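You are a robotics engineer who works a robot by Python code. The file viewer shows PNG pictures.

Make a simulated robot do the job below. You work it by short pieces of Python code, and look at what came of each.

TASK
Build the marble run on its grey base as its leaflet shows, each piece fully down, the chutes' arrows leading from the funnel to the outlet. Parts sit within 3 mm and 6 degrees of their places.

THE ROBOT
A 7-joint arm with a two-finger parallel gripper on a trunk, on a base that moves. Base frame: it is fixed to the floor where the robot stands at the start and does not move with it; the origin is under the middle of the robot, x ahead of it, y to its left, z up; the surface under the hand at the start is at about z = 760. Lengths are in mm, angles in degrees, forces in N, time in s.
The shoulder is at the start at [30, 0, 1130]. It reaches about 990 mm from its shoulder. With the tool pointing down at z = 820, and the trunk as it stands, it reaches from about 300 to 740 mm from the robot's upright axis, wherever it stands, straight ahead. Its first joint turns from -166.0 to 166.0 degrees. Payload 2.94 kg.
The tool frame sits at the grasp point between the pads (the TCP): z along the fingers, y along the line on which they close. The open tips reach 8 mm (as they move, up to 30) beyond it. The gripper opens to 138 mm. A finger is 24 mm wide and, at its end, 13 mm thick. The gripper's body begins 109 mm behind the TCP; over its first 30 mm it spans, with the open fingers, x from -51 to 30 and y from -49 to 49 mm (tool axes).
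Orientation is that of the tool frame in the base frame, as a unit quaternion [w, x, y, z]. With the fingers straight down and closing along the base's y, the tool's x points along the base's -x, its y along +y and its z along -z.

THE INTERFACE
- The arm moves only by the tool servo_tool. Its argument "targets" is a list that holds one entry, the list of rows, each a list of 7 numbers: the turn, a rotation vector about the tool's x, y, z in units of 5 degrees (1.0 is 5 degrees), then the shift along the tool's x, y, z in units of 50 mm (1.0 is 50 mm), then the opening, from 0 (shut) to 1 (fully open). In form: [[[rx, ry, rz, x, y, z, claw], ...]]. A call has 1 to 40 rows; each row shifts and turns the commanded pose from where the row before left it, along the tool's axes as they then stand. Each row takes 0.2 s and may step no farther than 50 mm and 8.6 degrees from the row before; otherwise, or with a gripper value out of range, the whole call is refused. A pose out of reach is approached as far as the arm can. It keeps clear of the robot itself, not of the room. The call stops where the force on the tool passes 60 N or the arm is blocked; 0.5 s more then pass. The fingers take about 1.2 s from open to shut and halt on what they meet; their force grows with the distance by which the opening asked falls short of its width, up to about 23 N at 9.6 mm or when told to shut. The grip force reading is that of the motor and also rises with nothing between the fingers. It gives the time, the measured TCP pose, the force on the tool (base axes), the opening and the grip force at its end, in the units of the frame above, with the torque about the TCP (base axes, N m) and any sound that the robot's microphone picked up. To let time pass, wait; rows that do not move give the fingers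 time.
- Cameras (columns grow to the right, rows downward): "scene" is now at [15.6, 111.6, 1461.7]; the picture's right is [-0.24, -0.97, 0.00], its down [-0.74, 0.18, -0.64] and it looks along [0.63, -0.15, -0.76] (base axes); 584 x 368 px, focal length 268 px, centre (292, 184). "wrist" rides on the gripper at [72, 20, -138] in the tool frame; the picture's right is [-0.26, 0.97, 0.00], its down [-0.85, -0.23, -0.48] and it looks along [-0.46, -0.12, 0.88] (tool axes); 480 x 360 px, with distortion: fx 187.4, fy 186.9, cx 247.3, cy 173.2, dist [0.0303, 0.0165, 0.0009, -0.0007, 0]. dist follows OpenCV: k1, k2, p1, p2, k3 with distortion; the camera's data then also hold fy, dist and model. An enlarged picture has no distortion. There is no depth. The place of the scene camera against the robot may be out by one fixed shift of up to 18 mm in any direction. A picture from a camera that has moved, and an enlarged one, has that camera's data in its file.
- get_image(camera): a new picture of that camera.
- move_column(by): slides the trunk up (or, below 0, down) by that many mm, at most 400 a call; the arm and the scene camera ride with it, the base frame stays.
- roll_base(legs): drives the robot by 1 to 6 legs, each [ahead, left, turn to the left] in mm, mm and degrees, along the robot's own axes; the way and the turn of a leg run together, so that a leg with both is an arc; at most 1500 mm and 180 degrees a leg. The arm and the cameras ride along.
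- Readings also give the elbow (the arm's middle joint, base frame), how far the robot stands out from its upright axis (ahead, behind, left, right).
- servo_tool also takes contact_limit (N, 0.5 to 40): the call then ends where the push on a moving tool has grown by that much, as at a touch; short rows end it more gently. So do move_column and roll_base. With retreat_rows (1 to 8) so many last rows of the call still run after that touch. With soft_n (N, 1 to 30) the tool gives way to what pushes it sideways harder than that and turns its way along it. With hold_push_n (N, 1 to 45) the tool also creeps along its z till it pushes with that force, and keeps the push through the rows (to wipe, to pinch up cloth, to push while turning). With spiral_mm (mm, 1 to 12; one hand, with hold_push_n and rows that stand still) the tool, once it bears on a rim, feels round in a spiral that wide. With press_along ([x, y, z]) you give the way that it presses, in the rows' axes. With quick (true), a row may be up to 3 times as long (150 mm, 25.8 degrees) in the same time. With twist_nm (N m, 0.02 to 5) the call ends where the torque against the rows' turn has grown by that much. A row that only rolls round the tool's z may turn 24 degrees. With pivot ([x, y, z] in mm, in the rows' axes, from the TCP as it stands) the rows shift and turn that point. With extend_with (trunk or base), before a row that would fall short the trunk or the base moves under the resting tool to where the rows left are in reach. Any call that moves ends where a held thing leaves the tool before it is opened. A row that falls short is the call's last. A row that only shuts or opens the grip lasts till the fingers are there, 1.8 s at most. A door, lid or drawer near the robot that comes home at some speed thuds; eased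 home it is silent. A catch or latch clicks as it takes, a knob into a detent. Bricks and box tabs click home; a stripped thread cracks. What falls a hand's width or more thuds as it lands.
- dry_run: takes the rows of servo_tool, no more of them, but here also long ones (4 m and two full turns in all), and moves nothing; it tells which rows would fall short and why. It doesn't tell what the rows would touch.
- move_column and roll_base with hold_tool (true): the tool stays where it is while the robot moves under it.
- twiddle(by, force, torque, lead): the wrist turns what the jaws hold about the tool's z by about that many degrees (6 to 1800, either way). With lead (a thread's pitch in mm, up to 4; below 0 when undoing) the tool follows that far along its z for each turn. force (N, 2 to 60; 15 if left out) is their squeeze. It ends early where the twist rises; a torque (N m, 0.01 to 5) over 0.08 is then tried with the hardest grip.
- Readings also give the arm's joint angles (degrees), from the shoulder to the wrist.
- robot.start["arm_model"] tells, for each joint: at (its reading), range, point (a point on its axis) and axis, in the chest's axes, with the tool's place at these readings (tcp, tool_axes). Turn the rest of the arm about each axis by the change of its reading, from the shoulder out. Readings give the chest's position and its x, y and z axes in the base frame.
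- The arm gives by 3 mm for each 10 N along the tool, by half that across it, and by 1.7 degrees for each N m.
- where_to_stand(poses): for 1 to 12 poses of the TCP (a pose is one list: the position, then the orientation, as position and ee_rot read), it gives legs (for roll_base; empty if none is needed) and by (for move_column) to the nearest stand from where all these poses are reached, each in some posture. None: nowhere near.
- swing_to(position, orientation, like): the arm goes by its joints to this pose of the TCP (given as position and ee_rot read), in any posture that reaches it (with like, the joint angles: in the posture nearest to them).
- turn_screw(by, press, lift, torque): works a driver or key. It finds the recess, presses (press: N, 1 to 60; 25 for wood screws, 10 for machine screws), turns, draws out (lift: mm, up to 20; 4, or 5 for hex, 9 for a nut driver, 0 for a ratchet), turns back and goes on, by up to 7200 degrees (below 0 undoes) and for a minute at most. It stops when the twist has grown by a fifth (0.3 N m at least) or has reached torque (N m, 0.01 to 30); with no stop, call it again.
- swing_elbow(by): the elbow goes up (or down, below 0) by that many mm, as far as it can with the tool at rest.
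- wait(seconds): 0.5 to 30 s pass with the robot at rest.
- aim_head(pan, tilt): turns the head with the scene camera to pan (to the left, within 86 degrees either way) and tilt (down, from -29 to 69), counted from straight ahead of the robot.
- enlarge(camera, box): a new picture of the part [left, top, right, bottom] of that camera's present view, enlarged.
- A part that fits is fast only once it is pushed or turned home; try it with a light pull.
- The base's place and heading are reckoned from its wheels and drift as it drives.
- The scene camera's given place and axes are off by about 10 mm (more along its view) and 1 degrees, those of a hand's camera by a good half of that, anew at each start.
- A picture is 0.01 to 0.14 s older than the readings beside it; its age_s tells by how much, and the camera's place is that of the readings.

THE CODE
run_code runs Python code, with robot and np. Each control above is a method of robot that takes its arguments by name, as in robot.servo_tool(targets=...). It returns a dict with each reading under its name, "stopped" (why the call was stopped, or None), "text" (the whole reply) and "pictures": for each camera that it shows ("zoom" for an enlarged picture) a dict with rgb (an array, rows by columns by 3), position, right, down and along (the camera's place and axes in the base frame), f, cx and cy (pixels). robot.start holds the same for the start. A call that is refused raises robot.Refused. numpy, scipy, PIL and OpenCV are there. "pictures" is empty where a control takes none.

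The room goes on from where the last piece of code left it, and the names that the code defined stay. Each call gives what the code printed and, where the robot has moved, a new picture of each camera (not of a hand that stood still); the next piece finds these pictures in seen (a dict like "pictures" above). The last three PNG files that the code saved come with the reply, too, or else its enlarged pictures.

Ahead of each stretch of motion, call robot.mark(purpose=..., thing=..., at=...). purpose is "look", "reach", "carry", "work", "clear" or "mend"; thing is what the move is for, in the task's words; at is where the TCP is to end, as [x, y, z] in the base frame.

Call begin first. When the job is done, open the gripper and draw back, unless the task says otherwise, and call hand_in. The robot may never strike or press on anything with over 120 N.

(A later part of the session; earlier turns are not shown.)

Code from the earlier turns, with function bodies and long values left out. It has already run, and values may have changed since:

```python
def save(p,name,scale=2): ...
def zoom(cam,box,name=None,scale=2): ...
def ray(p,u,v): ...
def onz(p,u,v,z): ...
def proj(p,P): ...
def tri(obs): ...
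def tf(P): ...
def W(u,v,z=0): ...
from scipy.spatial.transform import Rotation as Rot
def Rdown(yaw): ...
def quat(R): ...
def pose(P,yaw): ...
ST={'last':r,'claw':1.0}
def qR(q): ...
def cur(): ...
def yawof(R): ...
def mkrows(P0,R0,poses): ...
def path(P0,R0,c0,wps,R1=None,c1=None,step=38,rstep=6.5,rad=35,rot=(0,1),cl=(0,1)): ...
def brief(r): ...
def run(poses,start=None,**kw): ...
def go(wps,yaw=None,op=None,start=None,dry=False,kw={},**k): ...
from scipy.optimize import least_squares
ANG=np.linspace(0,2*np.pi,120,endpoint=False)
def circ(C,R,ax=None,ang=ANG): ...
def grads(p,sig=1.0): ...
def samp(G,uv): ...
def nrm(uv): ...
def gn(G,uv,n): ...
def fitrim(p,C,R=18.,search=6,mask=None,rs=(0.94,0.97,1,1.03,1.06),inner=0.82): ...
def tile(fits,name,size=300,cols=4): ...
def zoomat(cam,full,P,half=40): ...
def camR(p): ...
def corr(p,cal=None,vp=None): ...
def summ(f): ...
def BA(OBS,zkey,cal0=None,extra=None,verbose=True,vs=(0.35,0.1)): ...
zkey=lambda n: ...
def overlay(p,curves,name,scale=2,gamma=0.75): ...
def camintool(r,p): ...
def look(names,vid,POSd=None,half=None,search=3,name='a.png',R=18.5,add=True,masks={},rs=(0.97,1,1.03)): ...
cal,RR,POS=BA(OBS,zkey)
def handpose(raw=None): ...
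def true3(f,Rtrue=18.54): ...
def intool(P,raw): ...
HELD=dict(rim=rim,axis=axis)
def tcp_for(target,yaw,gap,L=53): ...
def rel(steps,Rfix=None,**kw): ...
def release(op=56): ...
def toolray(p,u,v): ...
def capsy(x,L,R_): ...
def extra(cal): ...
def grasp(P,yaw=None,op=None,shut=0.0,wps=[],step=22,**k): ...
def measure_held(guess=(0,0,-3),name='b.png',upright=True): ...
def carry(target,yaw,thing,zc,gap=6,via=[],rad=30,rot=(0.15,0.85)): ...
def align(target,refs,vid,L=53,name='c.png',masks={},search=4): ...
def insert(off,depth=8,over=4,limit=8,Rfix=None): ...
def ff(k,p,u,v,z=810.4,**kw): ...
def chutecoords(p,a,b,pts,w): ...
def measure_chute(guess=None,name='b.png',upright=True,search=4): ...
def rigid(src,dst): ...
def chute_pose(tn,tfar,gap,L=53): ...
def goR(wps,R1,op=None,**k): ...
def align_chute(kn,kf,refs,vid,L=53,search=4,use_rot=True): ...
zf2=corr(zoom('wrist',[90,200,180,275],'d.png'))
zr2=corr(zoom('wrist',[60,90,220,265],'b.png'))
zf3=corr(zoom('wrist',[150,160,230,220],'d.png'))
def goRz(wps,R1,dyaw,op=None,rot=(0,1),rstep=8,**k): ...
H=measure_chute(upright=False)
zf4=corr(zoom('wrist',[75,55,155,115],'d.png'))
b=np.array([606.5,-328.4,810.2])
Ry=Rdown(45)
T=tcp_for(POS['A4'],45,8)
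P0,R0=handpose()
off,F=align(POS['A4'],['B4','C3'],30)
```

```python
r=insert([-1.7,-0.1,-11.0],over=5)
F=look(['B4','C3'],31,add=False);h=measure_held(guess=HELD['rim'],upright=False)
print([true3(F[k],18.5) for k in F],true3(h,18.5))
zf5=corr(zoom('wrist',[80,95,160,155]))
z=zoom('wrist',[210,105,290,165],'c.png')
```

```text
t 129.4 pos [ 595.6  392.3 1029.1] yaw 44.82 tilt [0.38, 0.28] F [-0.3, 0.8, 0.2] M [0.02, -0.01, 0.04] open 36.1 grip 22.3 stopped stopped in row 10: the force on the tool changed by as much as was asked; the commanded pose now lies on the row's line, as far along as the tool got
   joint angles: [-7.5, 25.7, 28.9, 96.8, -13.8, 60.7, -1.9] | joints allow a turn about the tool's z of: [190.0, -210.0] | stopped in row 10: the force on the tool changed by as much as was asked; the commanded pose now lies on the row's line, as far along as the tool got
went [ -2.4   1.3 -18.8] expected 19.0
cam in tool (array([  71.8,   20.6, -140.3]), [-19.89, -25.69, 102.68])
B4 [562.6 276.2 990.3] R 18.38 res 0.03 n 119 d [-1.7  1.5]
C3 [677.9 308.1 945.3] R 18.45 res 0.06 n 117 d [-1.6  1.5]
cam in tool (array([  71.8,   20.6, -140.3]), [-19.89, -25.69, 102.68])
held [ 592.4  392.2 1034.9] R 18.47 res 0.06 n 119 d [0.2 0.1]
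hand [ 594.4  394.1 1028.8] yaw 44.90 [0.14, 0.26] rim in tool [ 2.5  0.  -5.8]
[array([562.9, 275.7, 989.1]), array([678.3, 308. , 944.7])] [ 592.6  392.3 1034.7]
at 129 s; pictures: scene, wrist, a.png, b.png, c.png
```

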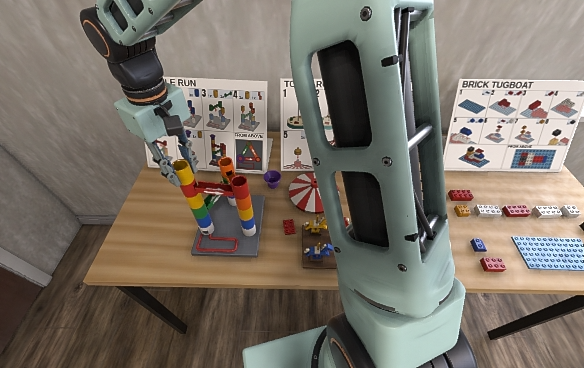

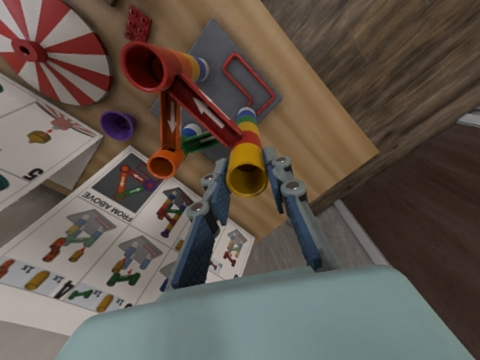

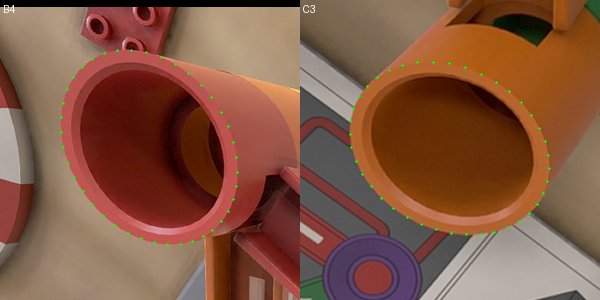

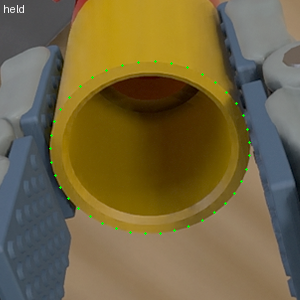

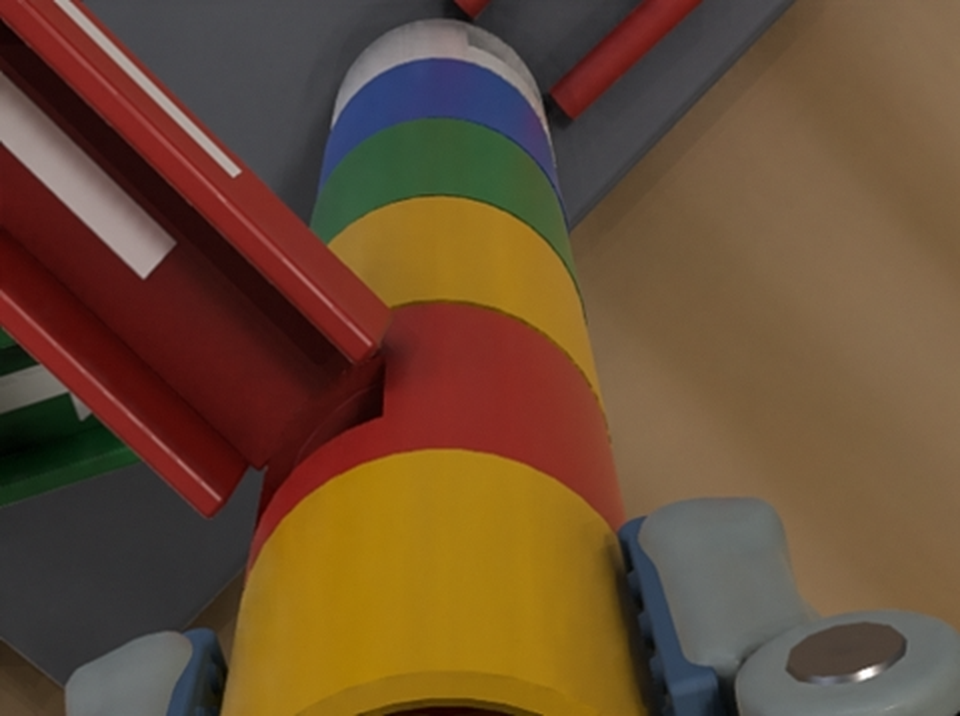

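```python
POS['A5']=true3(h,18.5);POS['A5'][2]=1035.2
for k in ('B4','C3'): POS[k]=F[k]['C'].copy()
X,e=tri([(zf3,413/2,408/2),(zf4,415/2,400/2)]);print(X,e)
Rf=np.linalg.norm(onz(zf3,219/2,385/2,X[2])-X);print(Rf)
ffs=[]
for p in (zf2,zf3,zf4,zf5):
    f=fitrim(p,X,R=Rf,search=5,inner=0.9,rs=(0.97,1,1.03));ffs.append(f);print(f['C'],f['R'],f['res'])
tile([(str(i),f) for i,f in enumerate(ffs)],'a.png')
X,e=tri([(f['p'],*summ(f)[0]) for f in ffs]);print(X,np.round(e,2),[summ(f)[1]*((X-f['p']['position'])@f['p']['along']) for f in ffs])
Rf=np.median([summ(f)[1]*((X-f['p']['position'])@f['p']['along']) for f in ffs]);POS['fun']=X
overlay(zf2,[circ(X,Rf)[::2],circ([X[0],X[1],757.4+8],18.5)[::2],circ([X[0],X[1],757.4],14)[::2],circ([X[0],X[1],783],18.5)[::2]],'b.png')
```

```text
[740.  175.7 788.2] [np.float64(1.041813348710466), np.float64(1.041813348710172)]
29.290666412729813
[739.1 166.8 788.2] 28.38868951322702 0.16175514832474527
[742.3 176.3 788.2] 30.36519135127827 0.06696903733542053
[739.7 176.5 788.2] 30.114387986868053 0.058673419392893354
[737.7 175.7 788.2] 29.913801686455127 0.06166279372931855
[736.5 178.2 794.9] [2.  1.2 0.7 2.2] [np.float64(27.083467772987195), np.float64(29.62790496583634), np.float64(29.543319392443895), np.float64(29.470334004850326)]
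at 129 s; pictures: a.png, b.png
```

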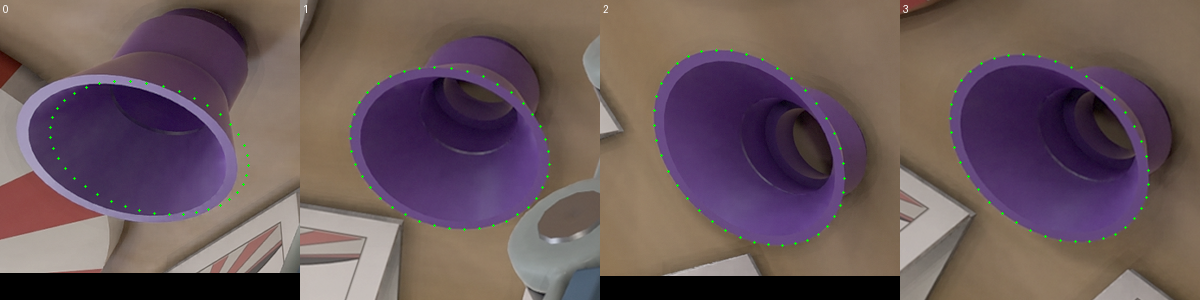

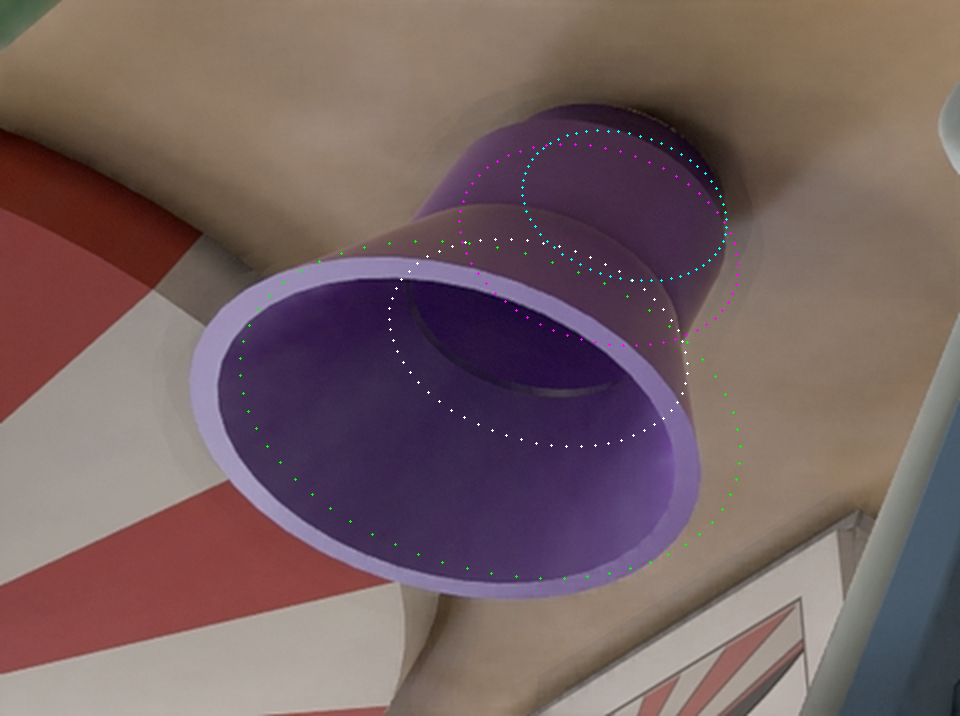

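```python
ffs[0]=fitrim(zf2,onz(zf2,446/2,428/2,802),R=28.7,search=6,inner=0.9,rs=(0.94,0.97,1,1.03))
X,e=tri([(f['p'],*summ(f)[0]) for f in ffs]);rs_=[summ(f)[1]*((X-f['p']['position'])@f['p']['along']) for f in ffs];print(X,np.round(e,2),np.round(rs_,2).tolist())
Rf=float(np.median(rs_));POS['fun']=X
tile([(str(i),f) for i,f in enumerate(ffs)],'a.png')
Xl=onz(zf2,*summ(ffs[0])[0],X[2])
overlay(zf2,[circ(Xl,Rf)[::2],circ([Xl[0],Xl[1],757.4+8],18.5)[::2],circ([Xl[0],Xl[1],757.4],14)[::2],circ([Xl[0],Xl[1],780.4],18.5)[::2]],'b.png')
print(tf(X),'leaflet corners',[tf(onz(zf4,u/2,v/2,758)) for u,v in ((105,357),(412,662))],[onz(zf4,u/2,v/2,758)-X for u,v in ((105,357),(412,662))])
```

```text
[732.6 180.4 800.4] [0.7 1.2 0.9 1.6] [29.18, 29.05, 29.07, 29.01]
[667.8 351.1 800.4] leaflet corners [array([734.6, 327.7, 758. ]), array([716.6, 377.5, 758. ])] [array([ 59.2, -38.8, -42.4]), array([ 53.7,  13.9, -42.4])]
at 129 s; pictures: a.png, b.png
```

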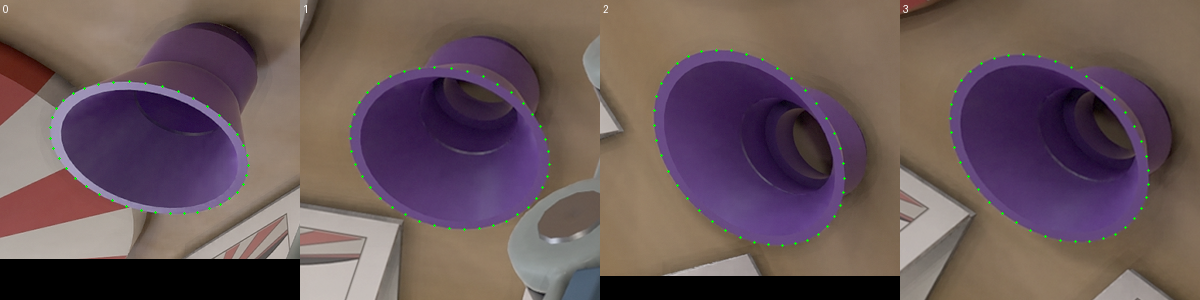

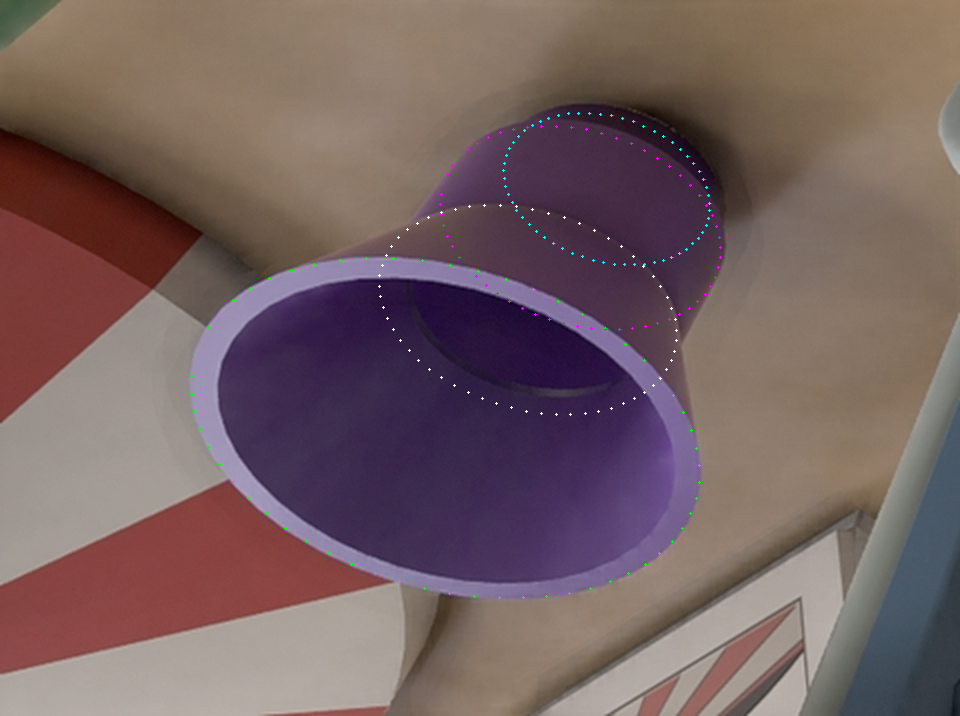

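```python
X=POS['fun'];Ry=Rdown(20)
print('canopy edge',[Ry.T@(onz(zf3,u/2,v/2,760)-X) for u,v in ((163,50),(145,140),(100,230),(40,300))])
P0,R0=handpose()
robot.mark(purpose='clear',thing='third yellow tube',at=[float(P0[0]),float(P0[1]),1090])
release(56)
robot.mark(purpose='reach',thing='funnel',at=[float(X[0]),float(X[1]),813])
P0,R0=handpose()
r=go([[P0[0],P0[1],1098],[660,290,1085],[X[0],X[1],1000],[X[0],X[1],850]],yaw=20,op=80,rot=(0.15,0.7),cl=(0.15,0.6),start=(P0,R0),rad=30,step=36)
Ff=look(['fun'],32,add=False,R=29.05,search=6,half=52)
print(true3(Ff['fun'],29.05),handpose()[0])
```

```text
canopy edge [array([ 53.1, -27.6,  40.4]), array([ 40. , -38.9,  40.4]), array([ 27.9, -54.9,  40.4]), array([ 19.5, -71.7,  40.4])]
t 130.1 pos [ 595.6  392.2 1029.1] yaw 44.82 tilt [0.38, 0.28] F [0.2, -0.4, 0.1] M [-0.02, 0.02, 0.03] open 55.9 grip 0.0 stopped None
   mean force: [-0.39, -0.07, 0.21] | joint angles: [-7.5, 25.7, 28.9, 96.8, -13.8, 60.7, -1.9] | joints allow a turn about the tool's z of: [190.0, -210.0]
t 133.7 pos [732.3 178.1 851.9] yaw 20.15 tilt [0.0, 0.0] F [-0.5, -0.4, 0.1] M [0.03, -0.04, 0.0] open 80.3 grip 0.0 stopped None
   joint angles: [7.3, 48.6, 14.5, 87.8, -15.3, 45.5, -4.6] | joints allow a turn about the tool's z of: [220.0, -200.0]
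cam in tool (array([  72.3,   19.5, -138.3]), [-19.88, -26.1, 102.73])
fun [732.3 181.  800.4] R 29.08 res 0.04 n 120 d [-0.3  0.6]
[732.2 181.  800.6] [732.6 178.5 850. ]
at 134 s; pictures: scene, wrist, a.png
```

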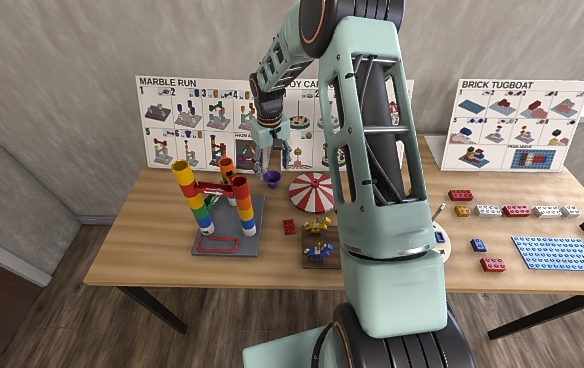

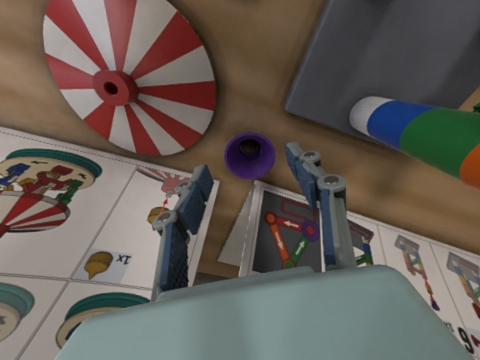

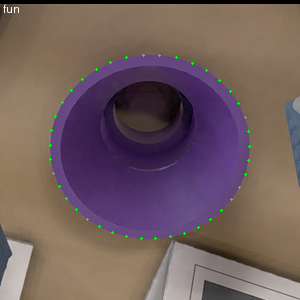

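```python
X=true3(Ff['fun'],29.05)
r=grasp(X+[-0.3,0,11.5],yaw=20,op=74)
def measure_fun(guess,name='b.png'):
    Pt,Rt=handpose();POS['held']=Pt+Rt@np.array(guess,float)
    H=look(['held'],-1,add=False,name=name,search=4,R=29.05,half=56);f=H['held'];p=f['p']
    # full 5-dof fit of the rim circle
    C0=true3(f,29.05)
    def res(x):
        ax=np.array([x[3],x[4],1.]);ax/=np.linalg.norm(ax)
        q=proj(p,circ(x[:3],29.05,ax,np.linspace(0,2*np.pi,1440)))
        d=np.linalg.norm(f['pts'][:,None]-q[None],axis=2);i=d.argmin(1)
        return f['wt']*np.sum((q[i]-f['pts'])*f['n'],1)
    s=least_squares(res,np.r_[C0,0,0],loss='cauchy',f_scale=0.4,x_scale=[1,1,1,0.02,0.02],diff_step=None)
    ax=-np.array([s.x[3],s.x[4],1.]);ax/=np.linalg.norm(ax)
    print('hand',Pt,'yaw %.2f'%yawof(Rt),np.round(np.degrees(Rt[:2,2]),2).tolist(),'rim world',C0,s.x[:3],'in tool',Rt.T@(C0-Pt),'axis tilt',np.round(np.degrees(ax[:2]),2).tolist(),'in tool',np.round(np.degrees((Rt.T@ax)[:2]),2).tolist())
    return C0,ax,Pt,Rt,p
C0,ax,Pt,Rt,p=measure_fun((0,0,11.5));HELD['rim']=Rt.T@(C0-Pt);HELD['axis']=Rt.T@np.array([0,0,-1.])
z=zoom('wrist',[185,105,315,215],'c.png')
```

```text
t 135.6 pos [735.  180.3 812.7] yaw 19.92 tilt [0.04, -0.23] F [-0.2, -1.4, -0.8] M [-0.01, 0.0, -0.03] open 56.6 grip 22.8 stopped None
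   mean force: [0.09, -0.31, 0.1] | joint angles: [6.1, 52.7, 13.3, 87.2, -16.0, 41.9, -3.7] | joints allow a turn about the tool's z of: [220.0, -200.0]
cam in tool (array([  74.6,   19.9, -141. ]), [-20.0, -25.91, 102.8])
held [732.5 180.6 801.9] R 29.06 res 0.06 n 114 d [-0.3 -0.1]
hand [732.8 180.7 813.4] yaw 19.85 [0.01, -0.12] rim world [732.4 180.6 802. ] [732.5 180.6 801.8] in tool [ 0.4  0.  11.4] axis tilt [0.2, 0.14] in tool [-0.27, 0.18]
at 136 s; pictures: scene, wrist, b.png, c.png
```

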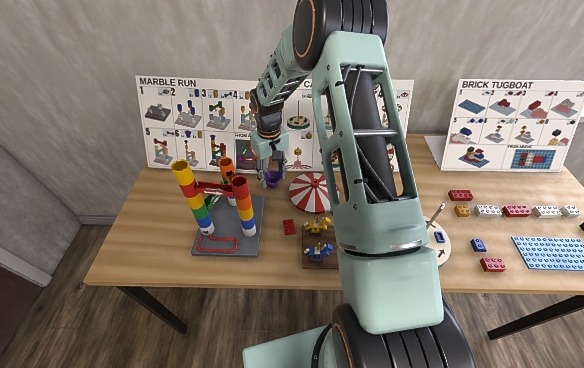

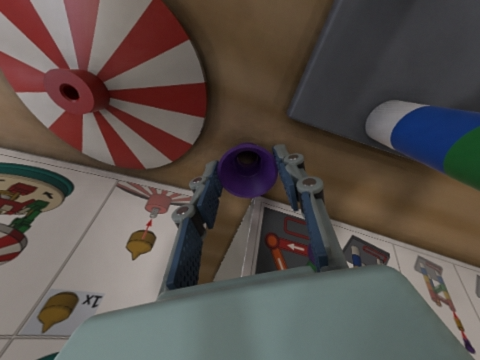

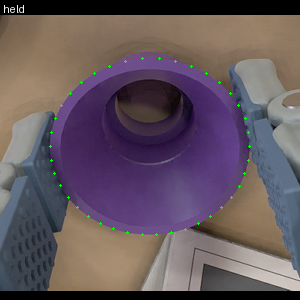

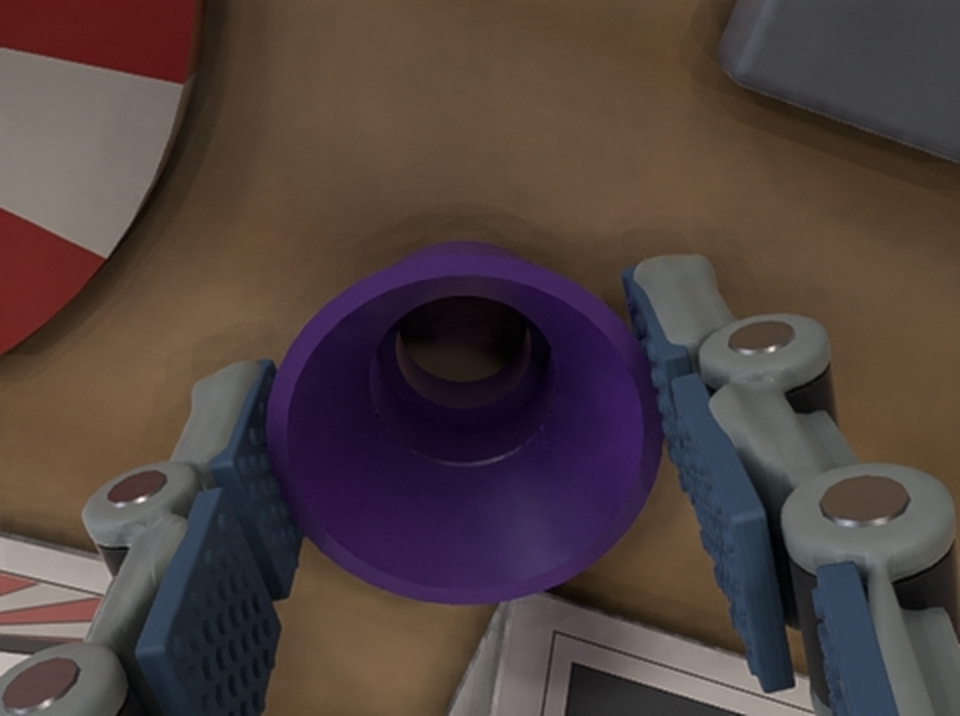

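```python
ref_f=corr(zoom('wrist',[205,125,290,205]))
T=tcp_for(POS['A5'],20,8,L=44);P0,R0=handpose();print(T)
robot.mark(purpose='carry',thing='funnel',at=list(map(float,T-[0,0,16])))
r=go([[P0[0],P0[1],1010],[665,285,1120],[T[0],T[1],1122],T],yaw=20,rad=35,start=(P0,R0),step=34)
F=look(['B4','C3'],33,add=False)
C0,ax,Pt,Rt,p=measure_fun(HELD['rim'])
d=np.array([F[k]['C']-POS[k] for k in F]);print(d,[true3(F[k],18.45)-POS[k] for k in F])
tg=POS['A5']+d.mean(0);axh=Rt@HELD['axis']
print('offset',tg-(C0+44*axh),tg-(C0+44*ax))
z=corr(zoom('wrist',[205,105,290,205]))
overlay(z,[circ(tg,18.5)[::2],circ(C0+36*axh,18.5)[::2],circ(C0,29.05)[::2],circ(tg-[0,0,45],18.5)[::2]],'c.png')
```

```text
[ 592.9  392.3 1098.6]
t 139.5 pos [ 594.   391.8 1097.4] yaw 20.04 tilt [-0.04, 0.23] F [0.3, -0.9, 0.9] M [-0.01, 0.04, 0.0] open 56.6 grip 23.5 stopped None
   joint angles: [-9.7, 21.4, 25.8, 90.5, -9.3, 70.4, 19.4] | joints allow a turn about the tool's z of: [160.0, -230.0]
cam in tool (array([  70.9,   19.2, -141.5]), [-19.86, -25.78, 102.79])
B4 [564.6 275.6 990.3] R 18.52 res 0.03 n 118 d [ 2.  -0.6]
C3 [680.6 307.7 945.3] R 18.51 res 0.07 n 79 d [ 2.7 -0.3]
cam in tool (array([  70.9,   19.2, -141.5]), [-19.86, -25.78, 102.79])
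held [ 594.7  392.7 1086.9] R 29.02 res 0.06 n 116 d [-0. -0.]
hand [ 595.1  392.7 1098.3] yaw 19.99 [-0.22, 0.28] rim world [ 594.8  392.7 1086.7] [ 594.8  392.6 1086.8] in tool [ 0.3  0.  11.6] axis tilt [-0.19, 0.53] in tool [-0.12, 0.23]
[[ 2.  -0.6  0. ]
 [ 2.7 -0.3  0. ]] [array([ 1.8, -0.2,  0.9]), array([ 2.2, -0.1,  0.9])]
offset [ 0.3 -1.2 -7.5] [ 0.3 -1.3 -7.5]
at 139 s; pictures: scene, wrist, a.png, b.png, c.png
```

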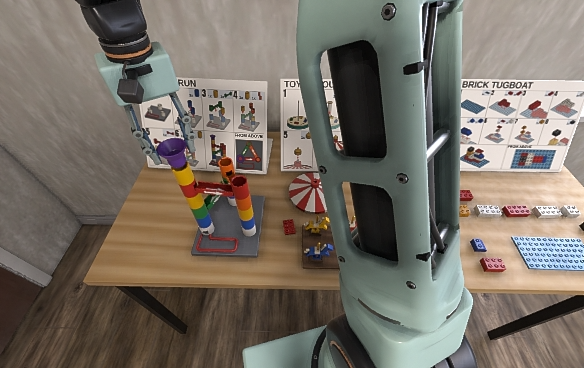

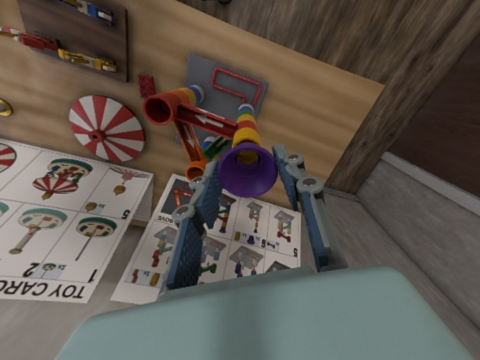

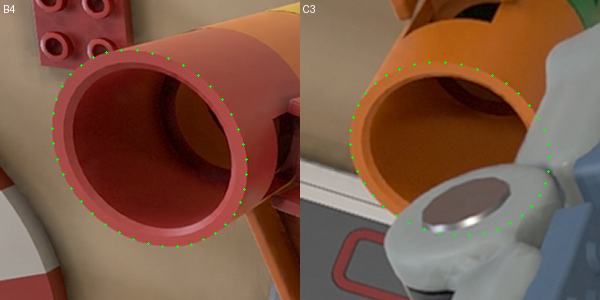

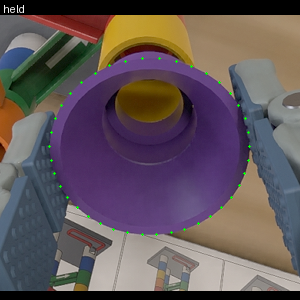

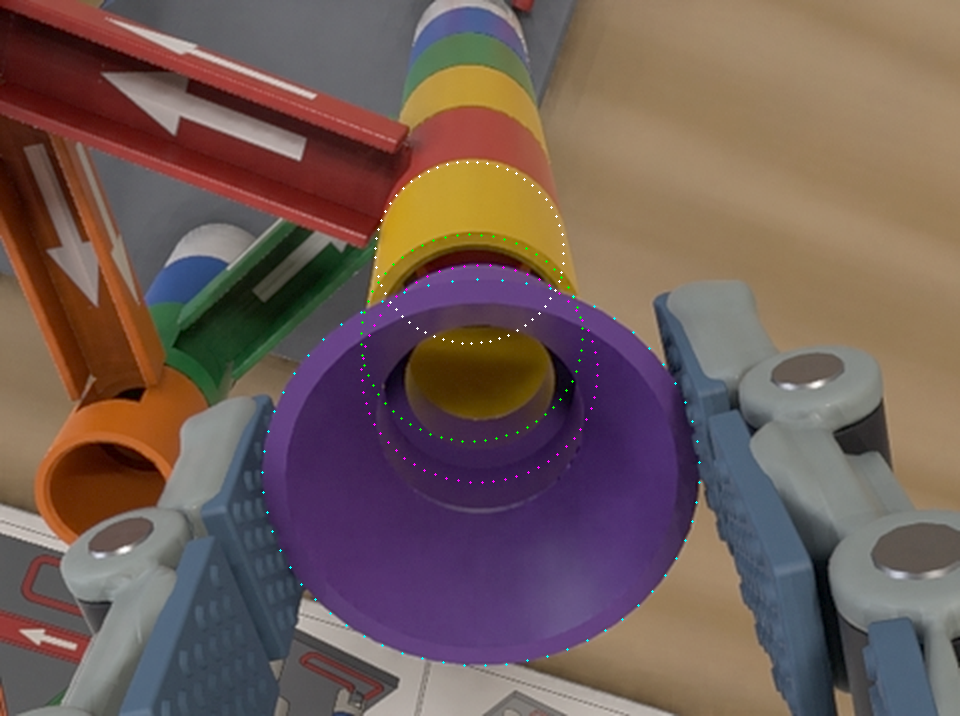

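```python
z=corr(zoomat('wrist',ST['full'],tg,half=40))
ang=(np.degrees(ANG)-(200-12)+180)%360-180
m=np.abs(ang)<55
G=grads(z);best=None
Cc=tg+np.array([-0.65,-0.1,0])
for it in range(3):
    uv=proj(z,circ(Cc,18.5));n=nrm(uv);t=np.linspace(-3,3,31);q=uv[:,None]+n[:,None]*t[None,:,None]
    g=gn(G,q,np.broadcast_to(n[:,None],q.shape));i=g.argmax(1);ok=m&(i>0)&(i<30);pts=q[np.arange(len(i)),i][ok]
    s=least_squares(lambda x:np.sum((proj(z,circ([x[0],x[1],tg[2]],18.5))[ok]-pts)*n[ok],1),Cc[:2],loss='cauchy',f_scale=0.4);Cc=np.r_[s.x,tg[2]]
print(Cc-tg,ok.sum(),np.median(np.abs(s.fun)))
offF=Cc-(C0+44*axh);print(offF)
overlay(z,[circ(Cc,18.5)[::2],circ(C0+36*axh,18.5)[::2],circ(Cc-[0,0,45],18.5)[::2]],'c.png')
```

```text
[-0.5  0.5  0. ] 36 0.19538459162969768
[-0.2 -0.7 -7.5]
at 139 s; pictures: c.png
```

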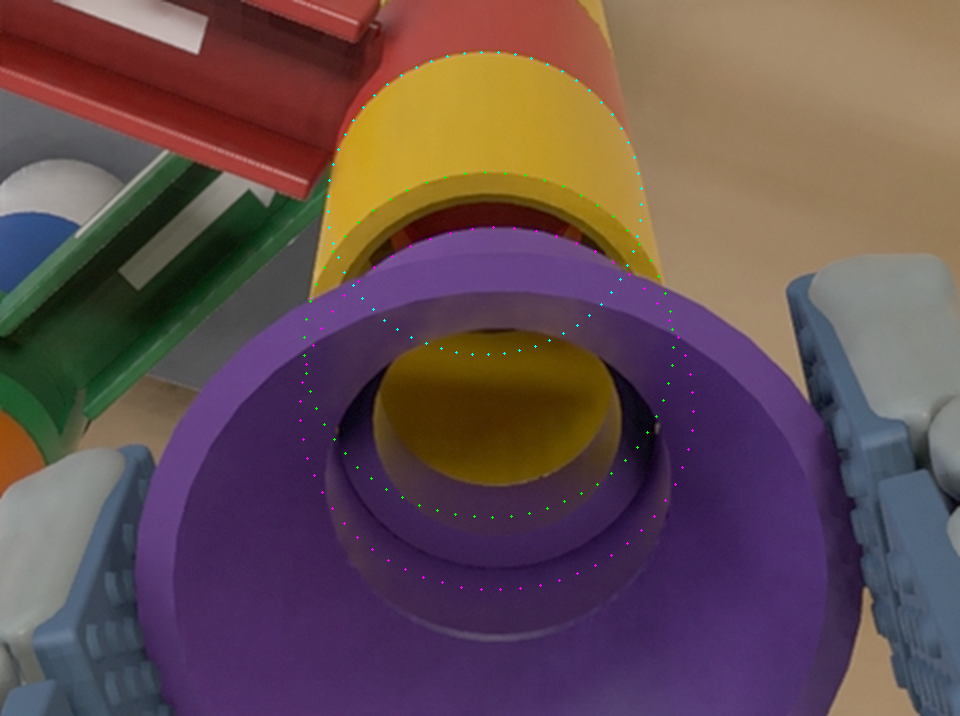

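```python
r=insert([-0.3,-0.7,-7.5],over=5,limit=7)
F=look(['B4'],34,add=False)
C0,ax,Pt,Rt,p=measure_fun(HELD['rim']);print(true3(F['B4'],18.5))
z=zoom('wrist',[210,105,290,165],'a.png')
s=zoom('scene',[140,125,230,195],'c.png')
```

```text
t 142.0 pos [ 594.   390.6 1082.1] yaw 19.81 tilt [0.05, 0.36] F [-0.4, -0.1, 0.5] M [0.01, -0.02, 0.02] open 56.6 grip 22.7 stopped stopped in row 9: the force on the tool changed by as much as was asked; the commanded pose now lies on the row's line, as far along as the tool got
   joint angles: [-9.9, 21.7, 25.5, 92.5, -9.7, 67.8, 19.8] | joints allow a turn about the tool's z of: [160.0, -230.0] | stopped in row 9: the force on the tool changed by as much as was asked; the commanded pose now lies on the row's line, as far along as the tool got
went [ -1.   -1.9 -16.2] expected 15.5
cam in tool (array([  72.4,   19.1, -140.4]), [-19.83, -25.98, 102.52])
B4 [564.1 274.8 990.3] R 18.44 res 0.03 n 117 d [ 1.5 -1.5]
cam in tool (array([  72.4,   19.1, -140.4]), [-19.83, -25.98, 102.52])
held [ 593.9  390.7 1070.7] R 29.07 res 0.06 n 114 d [ 0.1 -0. ]
hand [ 594.1  390.8 1082.2] yaw 19.97 [0.02, 0.24] rim world [ 593.8  390.7 1070.9] [ 593.8  390.7 1070.7] in tool [ 0.3 -0.  11.3] axis tilt [0.12, 0.25] in tool [-0.09, -0.03]
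[564.3 274.4 989.6]
at 142 s; pictures: scene, wrist, b.png, a.png, c.png
```

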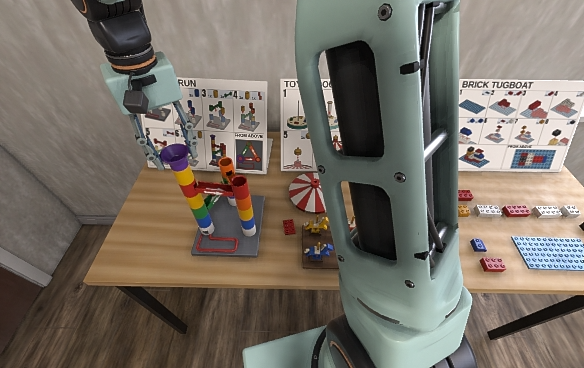

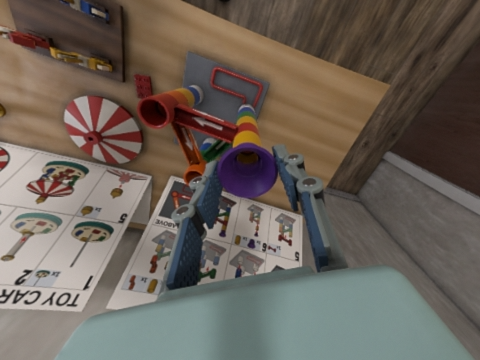

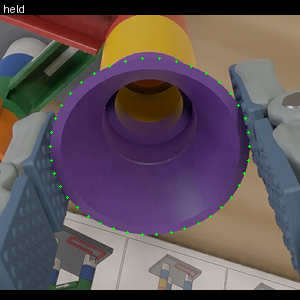

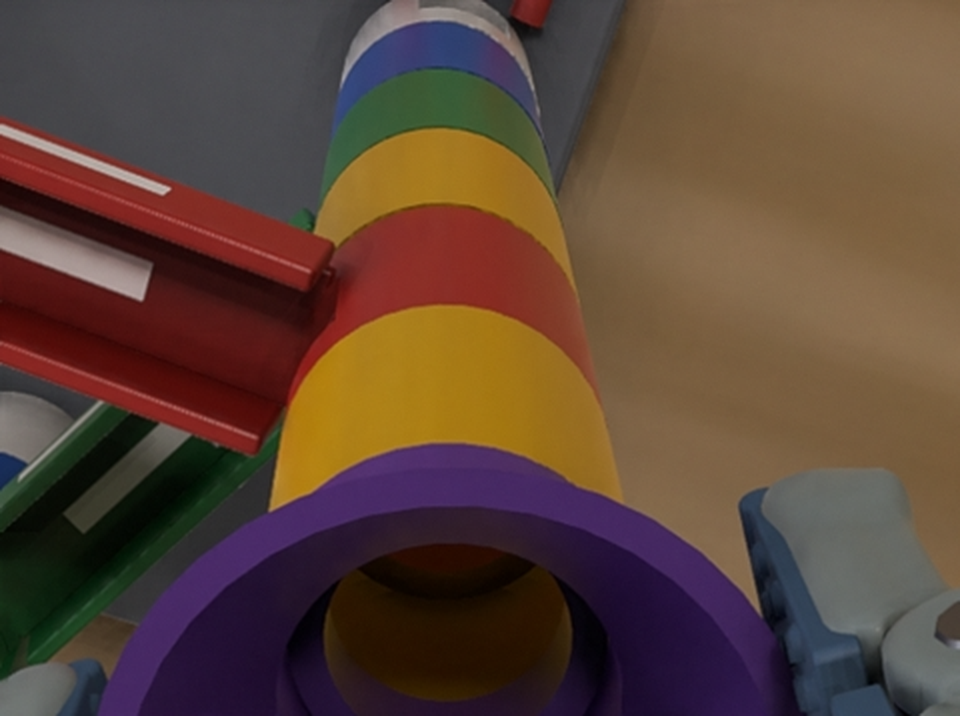

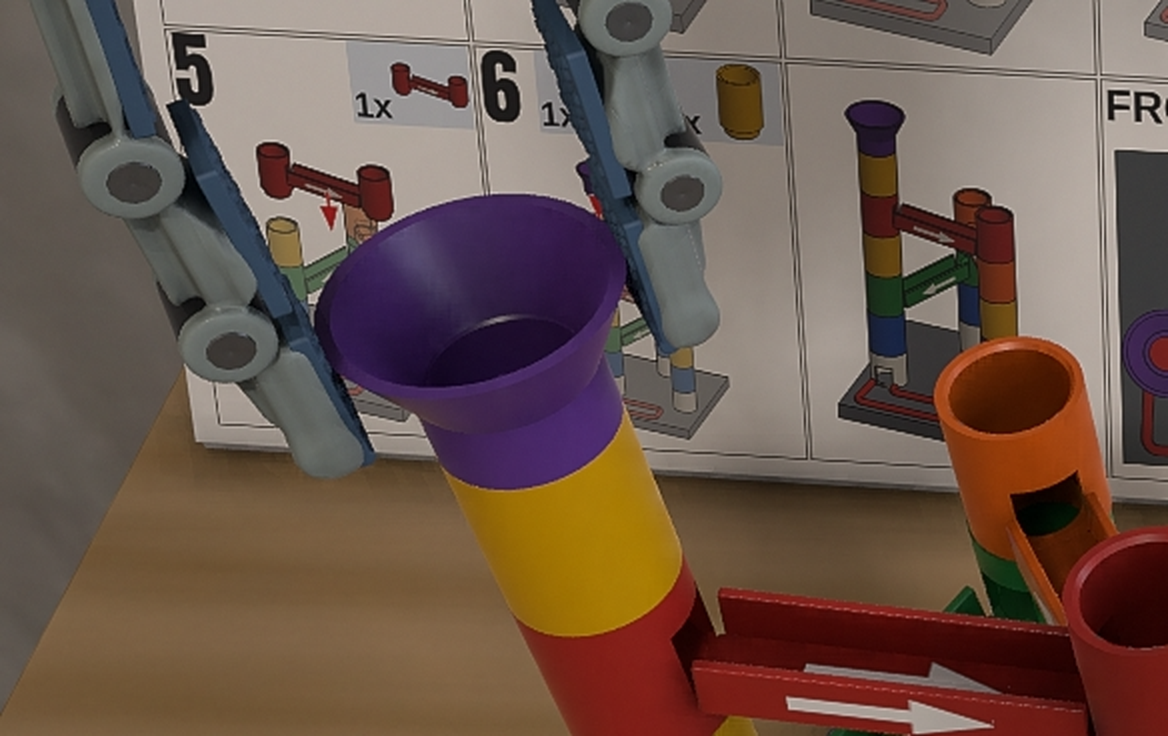

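```python
P0,R0=handpose()
robot.mark(purpose='clear',thing='funnel',at=[530,235,1180])
release(80)
P0,R0=handpose()
r=go([[P0[0],P0[1],1160],[530,235,1180]],yaw=10,op=138,rot=(0.35,1),cl=(0.3,1),start=(P0,R0),rad=28,step=30)
full=corr(robot.get_image(camera='wrist')['pictures']['wrist'])
s=zoom('scene',[140,130,290,265],'a.png')
c=proj(full,[610,330,930])[0];print(c)
w=zoom('wrist',[int(c[0]-75),int(c[1]-60),int(c[0]+75),int(c[1]+60)],'b.png')
```

```text
t 143.0 pos [ 593.9  390.1 1082. ] yaw 19.81 tilt [0.05, 0.36] F [0.2, 0.1, -0.6] M [0.01, -0.03, -0.02] open 79.5 grip 0.0 stopped None
   mean force: [0.1, 0.01, 0.25] | joint angles: [-9.8, 21.6, 25.5, 92.6, -9.7, 67.8, 19.7] | joints allow a turn about the tool's z of: [160.0, -230.0]
t 145.4 pos [ 530.9  235.1 1180.9] yaw 10.10 tilt [-0.11, -0.01] F [-0.3, -0.1, 0.1] M [0.03, -0.02, -0.02] open 137.9 grip 0.1 stopped None
   joint angles: [3.8, -2.1, 17.5, 104.1, 0.7, 78.1, 5.7] | joints allow a turn about the tool's z of: [160.0, -170.0]
[291.3 150.5]
at 145 s; pictures: scene, wrist, a.png, b.png
```

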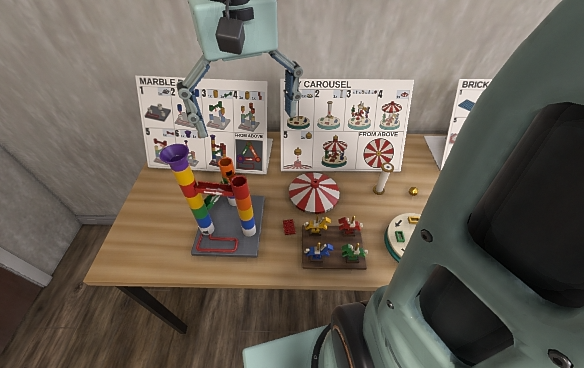

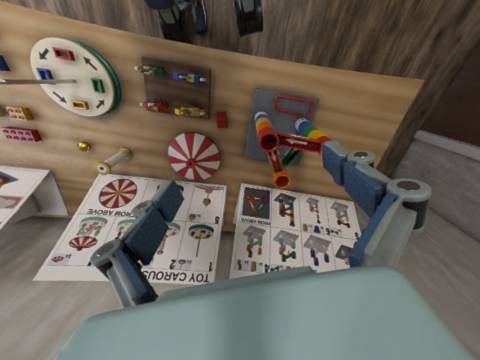

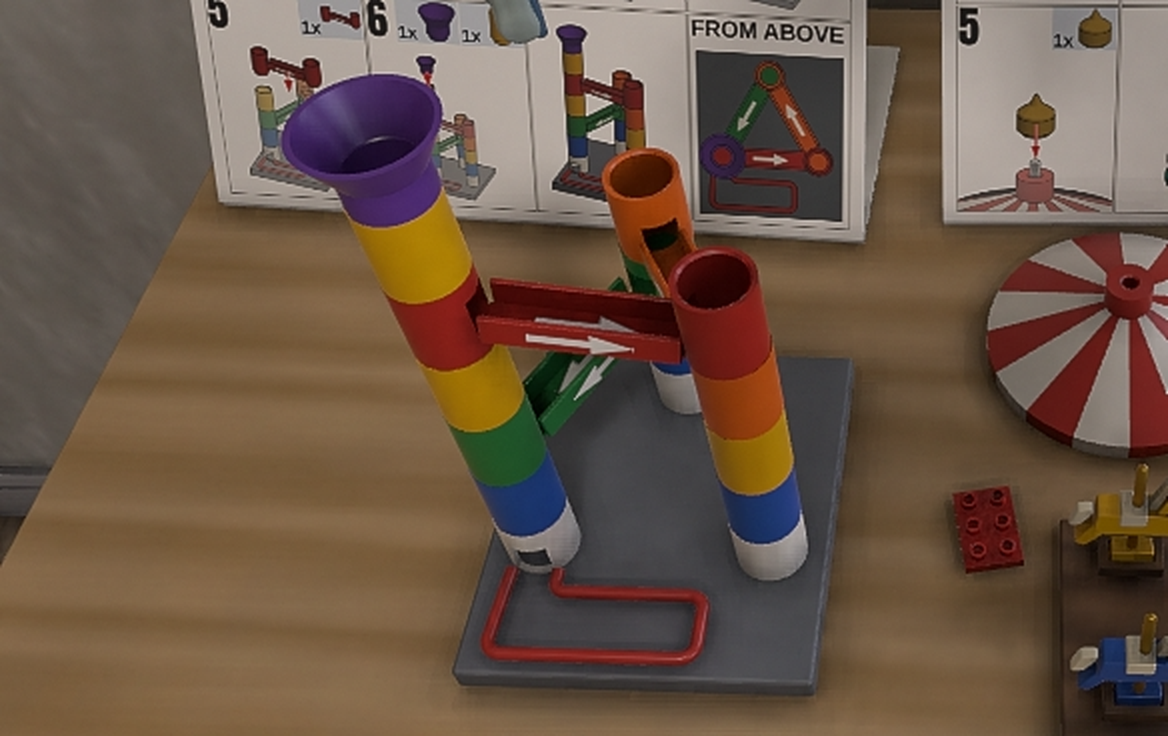

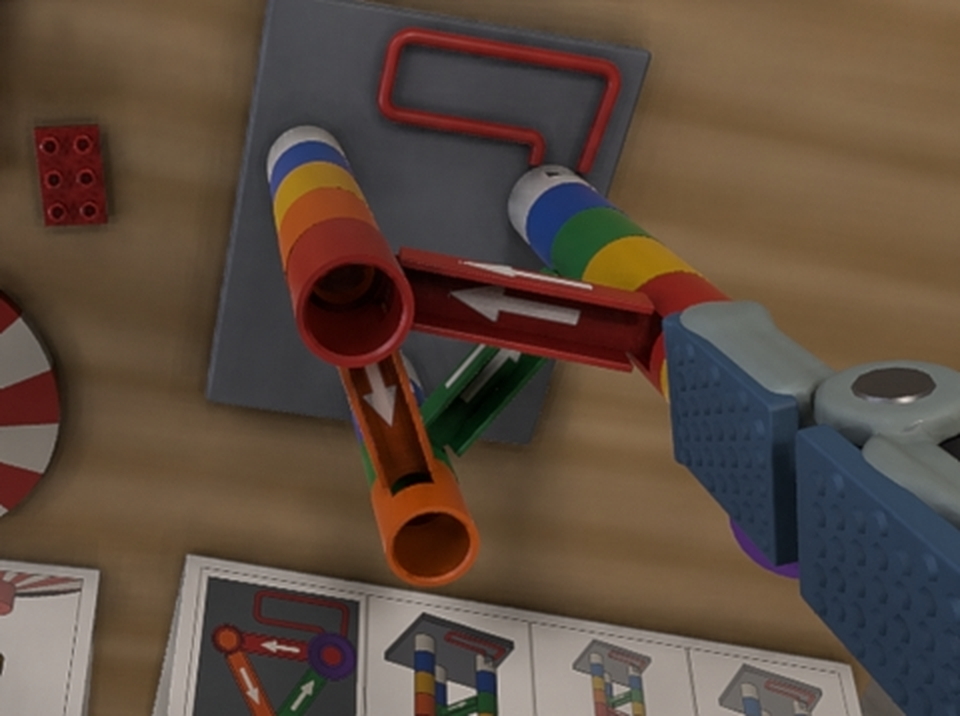

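```python
def fitarc(z,C,R=18.5,half=65,win=(8,4,3)):
    G=grads(z);cam=z['position'];b=np.degrees(np.arctan2(cam[1]-C[1],cam[0]-C[0]))
    m=np.abs((np.degrees(ANG)-b+180)%360-180)<half;Cc=np.array(C,float)
    for w in win:
        uv=proj(z,circ(Cc,R));n=nrm(uv);t=np.linspace(-w,w,41);q=uv[:,None]+n[:,None]*t[None,:,None]
        g=gn(G,q,np.broadcast_to(n[:,None],q.shape));i=g.argmax(1);ok=m&(i>0)&(i<40);pts=q[np.arange(len(i)),i][ok]
        s=least_squares(lambda x:np.sum((proj(z,circ([x[0],x[1],C[2]],R))[ok]-pts)*n[ok],1),Cc[:2],loss='cauchy',f_scale=0.4);Cc=np.r_[s.x,C[2]]
    return Cc,np.median(np.abs(s.fun)),ok.sum()
A0=np.array([593.5,391.5,0]);B0=np.array([564.3,275,0])
zA=corr(zoomat('wrist',full,A0+[0,0,900],half=40));zB=corr(zoomat('wrist',full,B0+[0,0,900],half=40))
cur_={}
for nm,z,P in (('A',zA,A0),('B',zB,B0)):
    cs=[]
    for zz in (810.3,855.3,900.3,945.3)+((990.3,) if nm=='A' else ()):
        Cc,res,n=fitarc(z,P+[0,0,zz]);cs.append(Cc);print(nm,zz,Cc[:2],round(res,2),n)
    cur_[nm]=cs;overlay(z,[circ(c,18.5)[::3] for c in cs],'a.png' if nm=='A' else 'b.png')
F=look(['B4','C3'],35,add=False,name='c.png')
# funnel against its column, in the last view before letting go
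print('funnel rim',C0)
```

```text
A 810.3 [594.8 391.8] 0.16 42
A 855.3 [594.9 391.6] 0.15 43
A 900.3 [595.  391.4] 0.27 39
A 945.3 [595.  391.5] 0.3 37
A 990.3 [590.7 391.9] 0.63 32
B 810.3 [565.9 275.1] 0.15 41
B 855.3 [565.7 274.7] 0.15 43
B 900.3 [565.5 274.8] 0.3 41
B 945.3 [565.4 274.7] 0.24 43
cam in tool (array([  71.7,   20. , -139.6]), [-19.84, -25.94, 102.74])
B4 [565.6 275.4 990.3] R 18.48 res 0.06 n 117 d [ 3.  -0.8]
C3 [681.4 307.3 945.3] R 18.51 res 0.08 n 116 d [ 3.5 -0.8]
funnel rim [ 593.8  390.7 1070.9]
at 145 s; pictures: a.png, b.png, c.png
```

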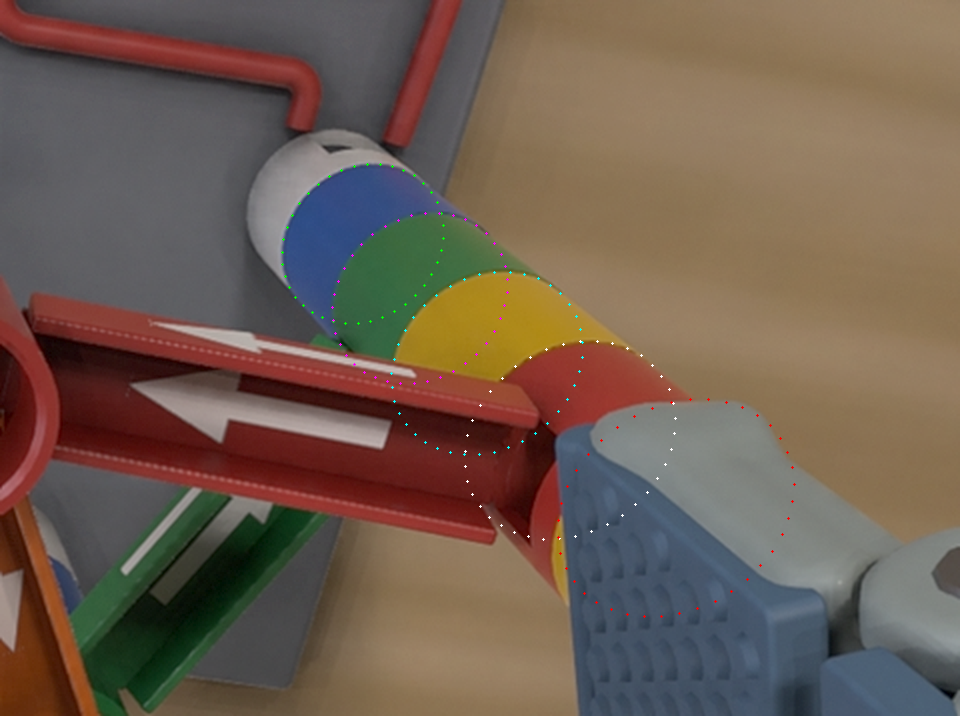

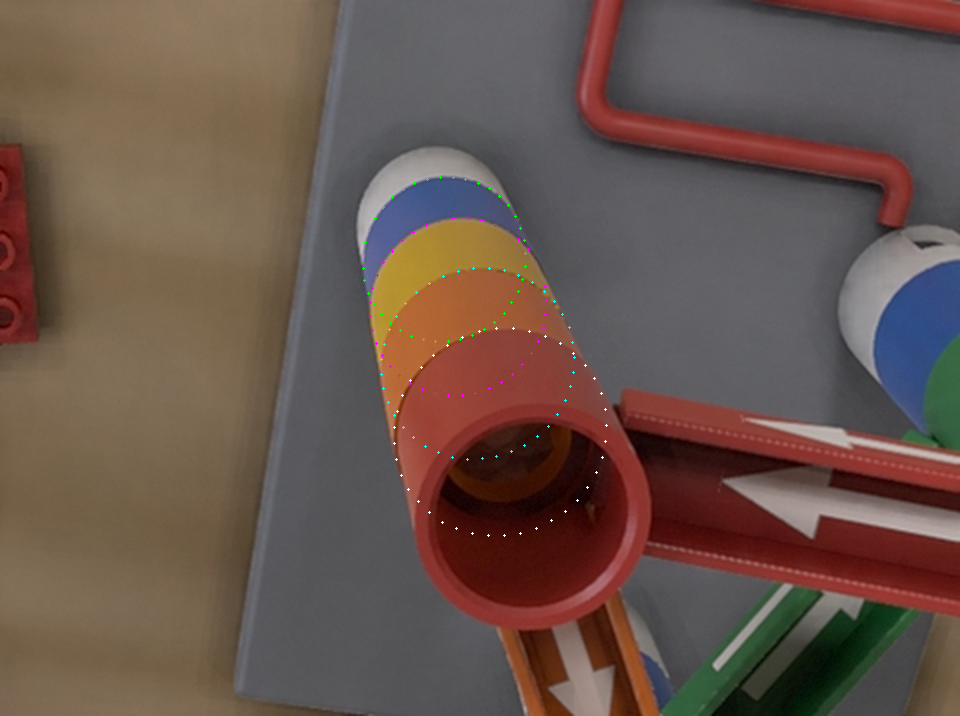

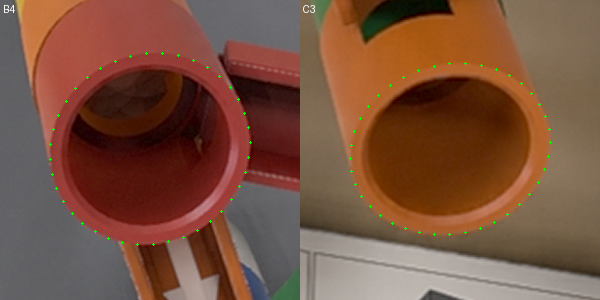

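Request:
hand_in()

```text
Handed in.
```

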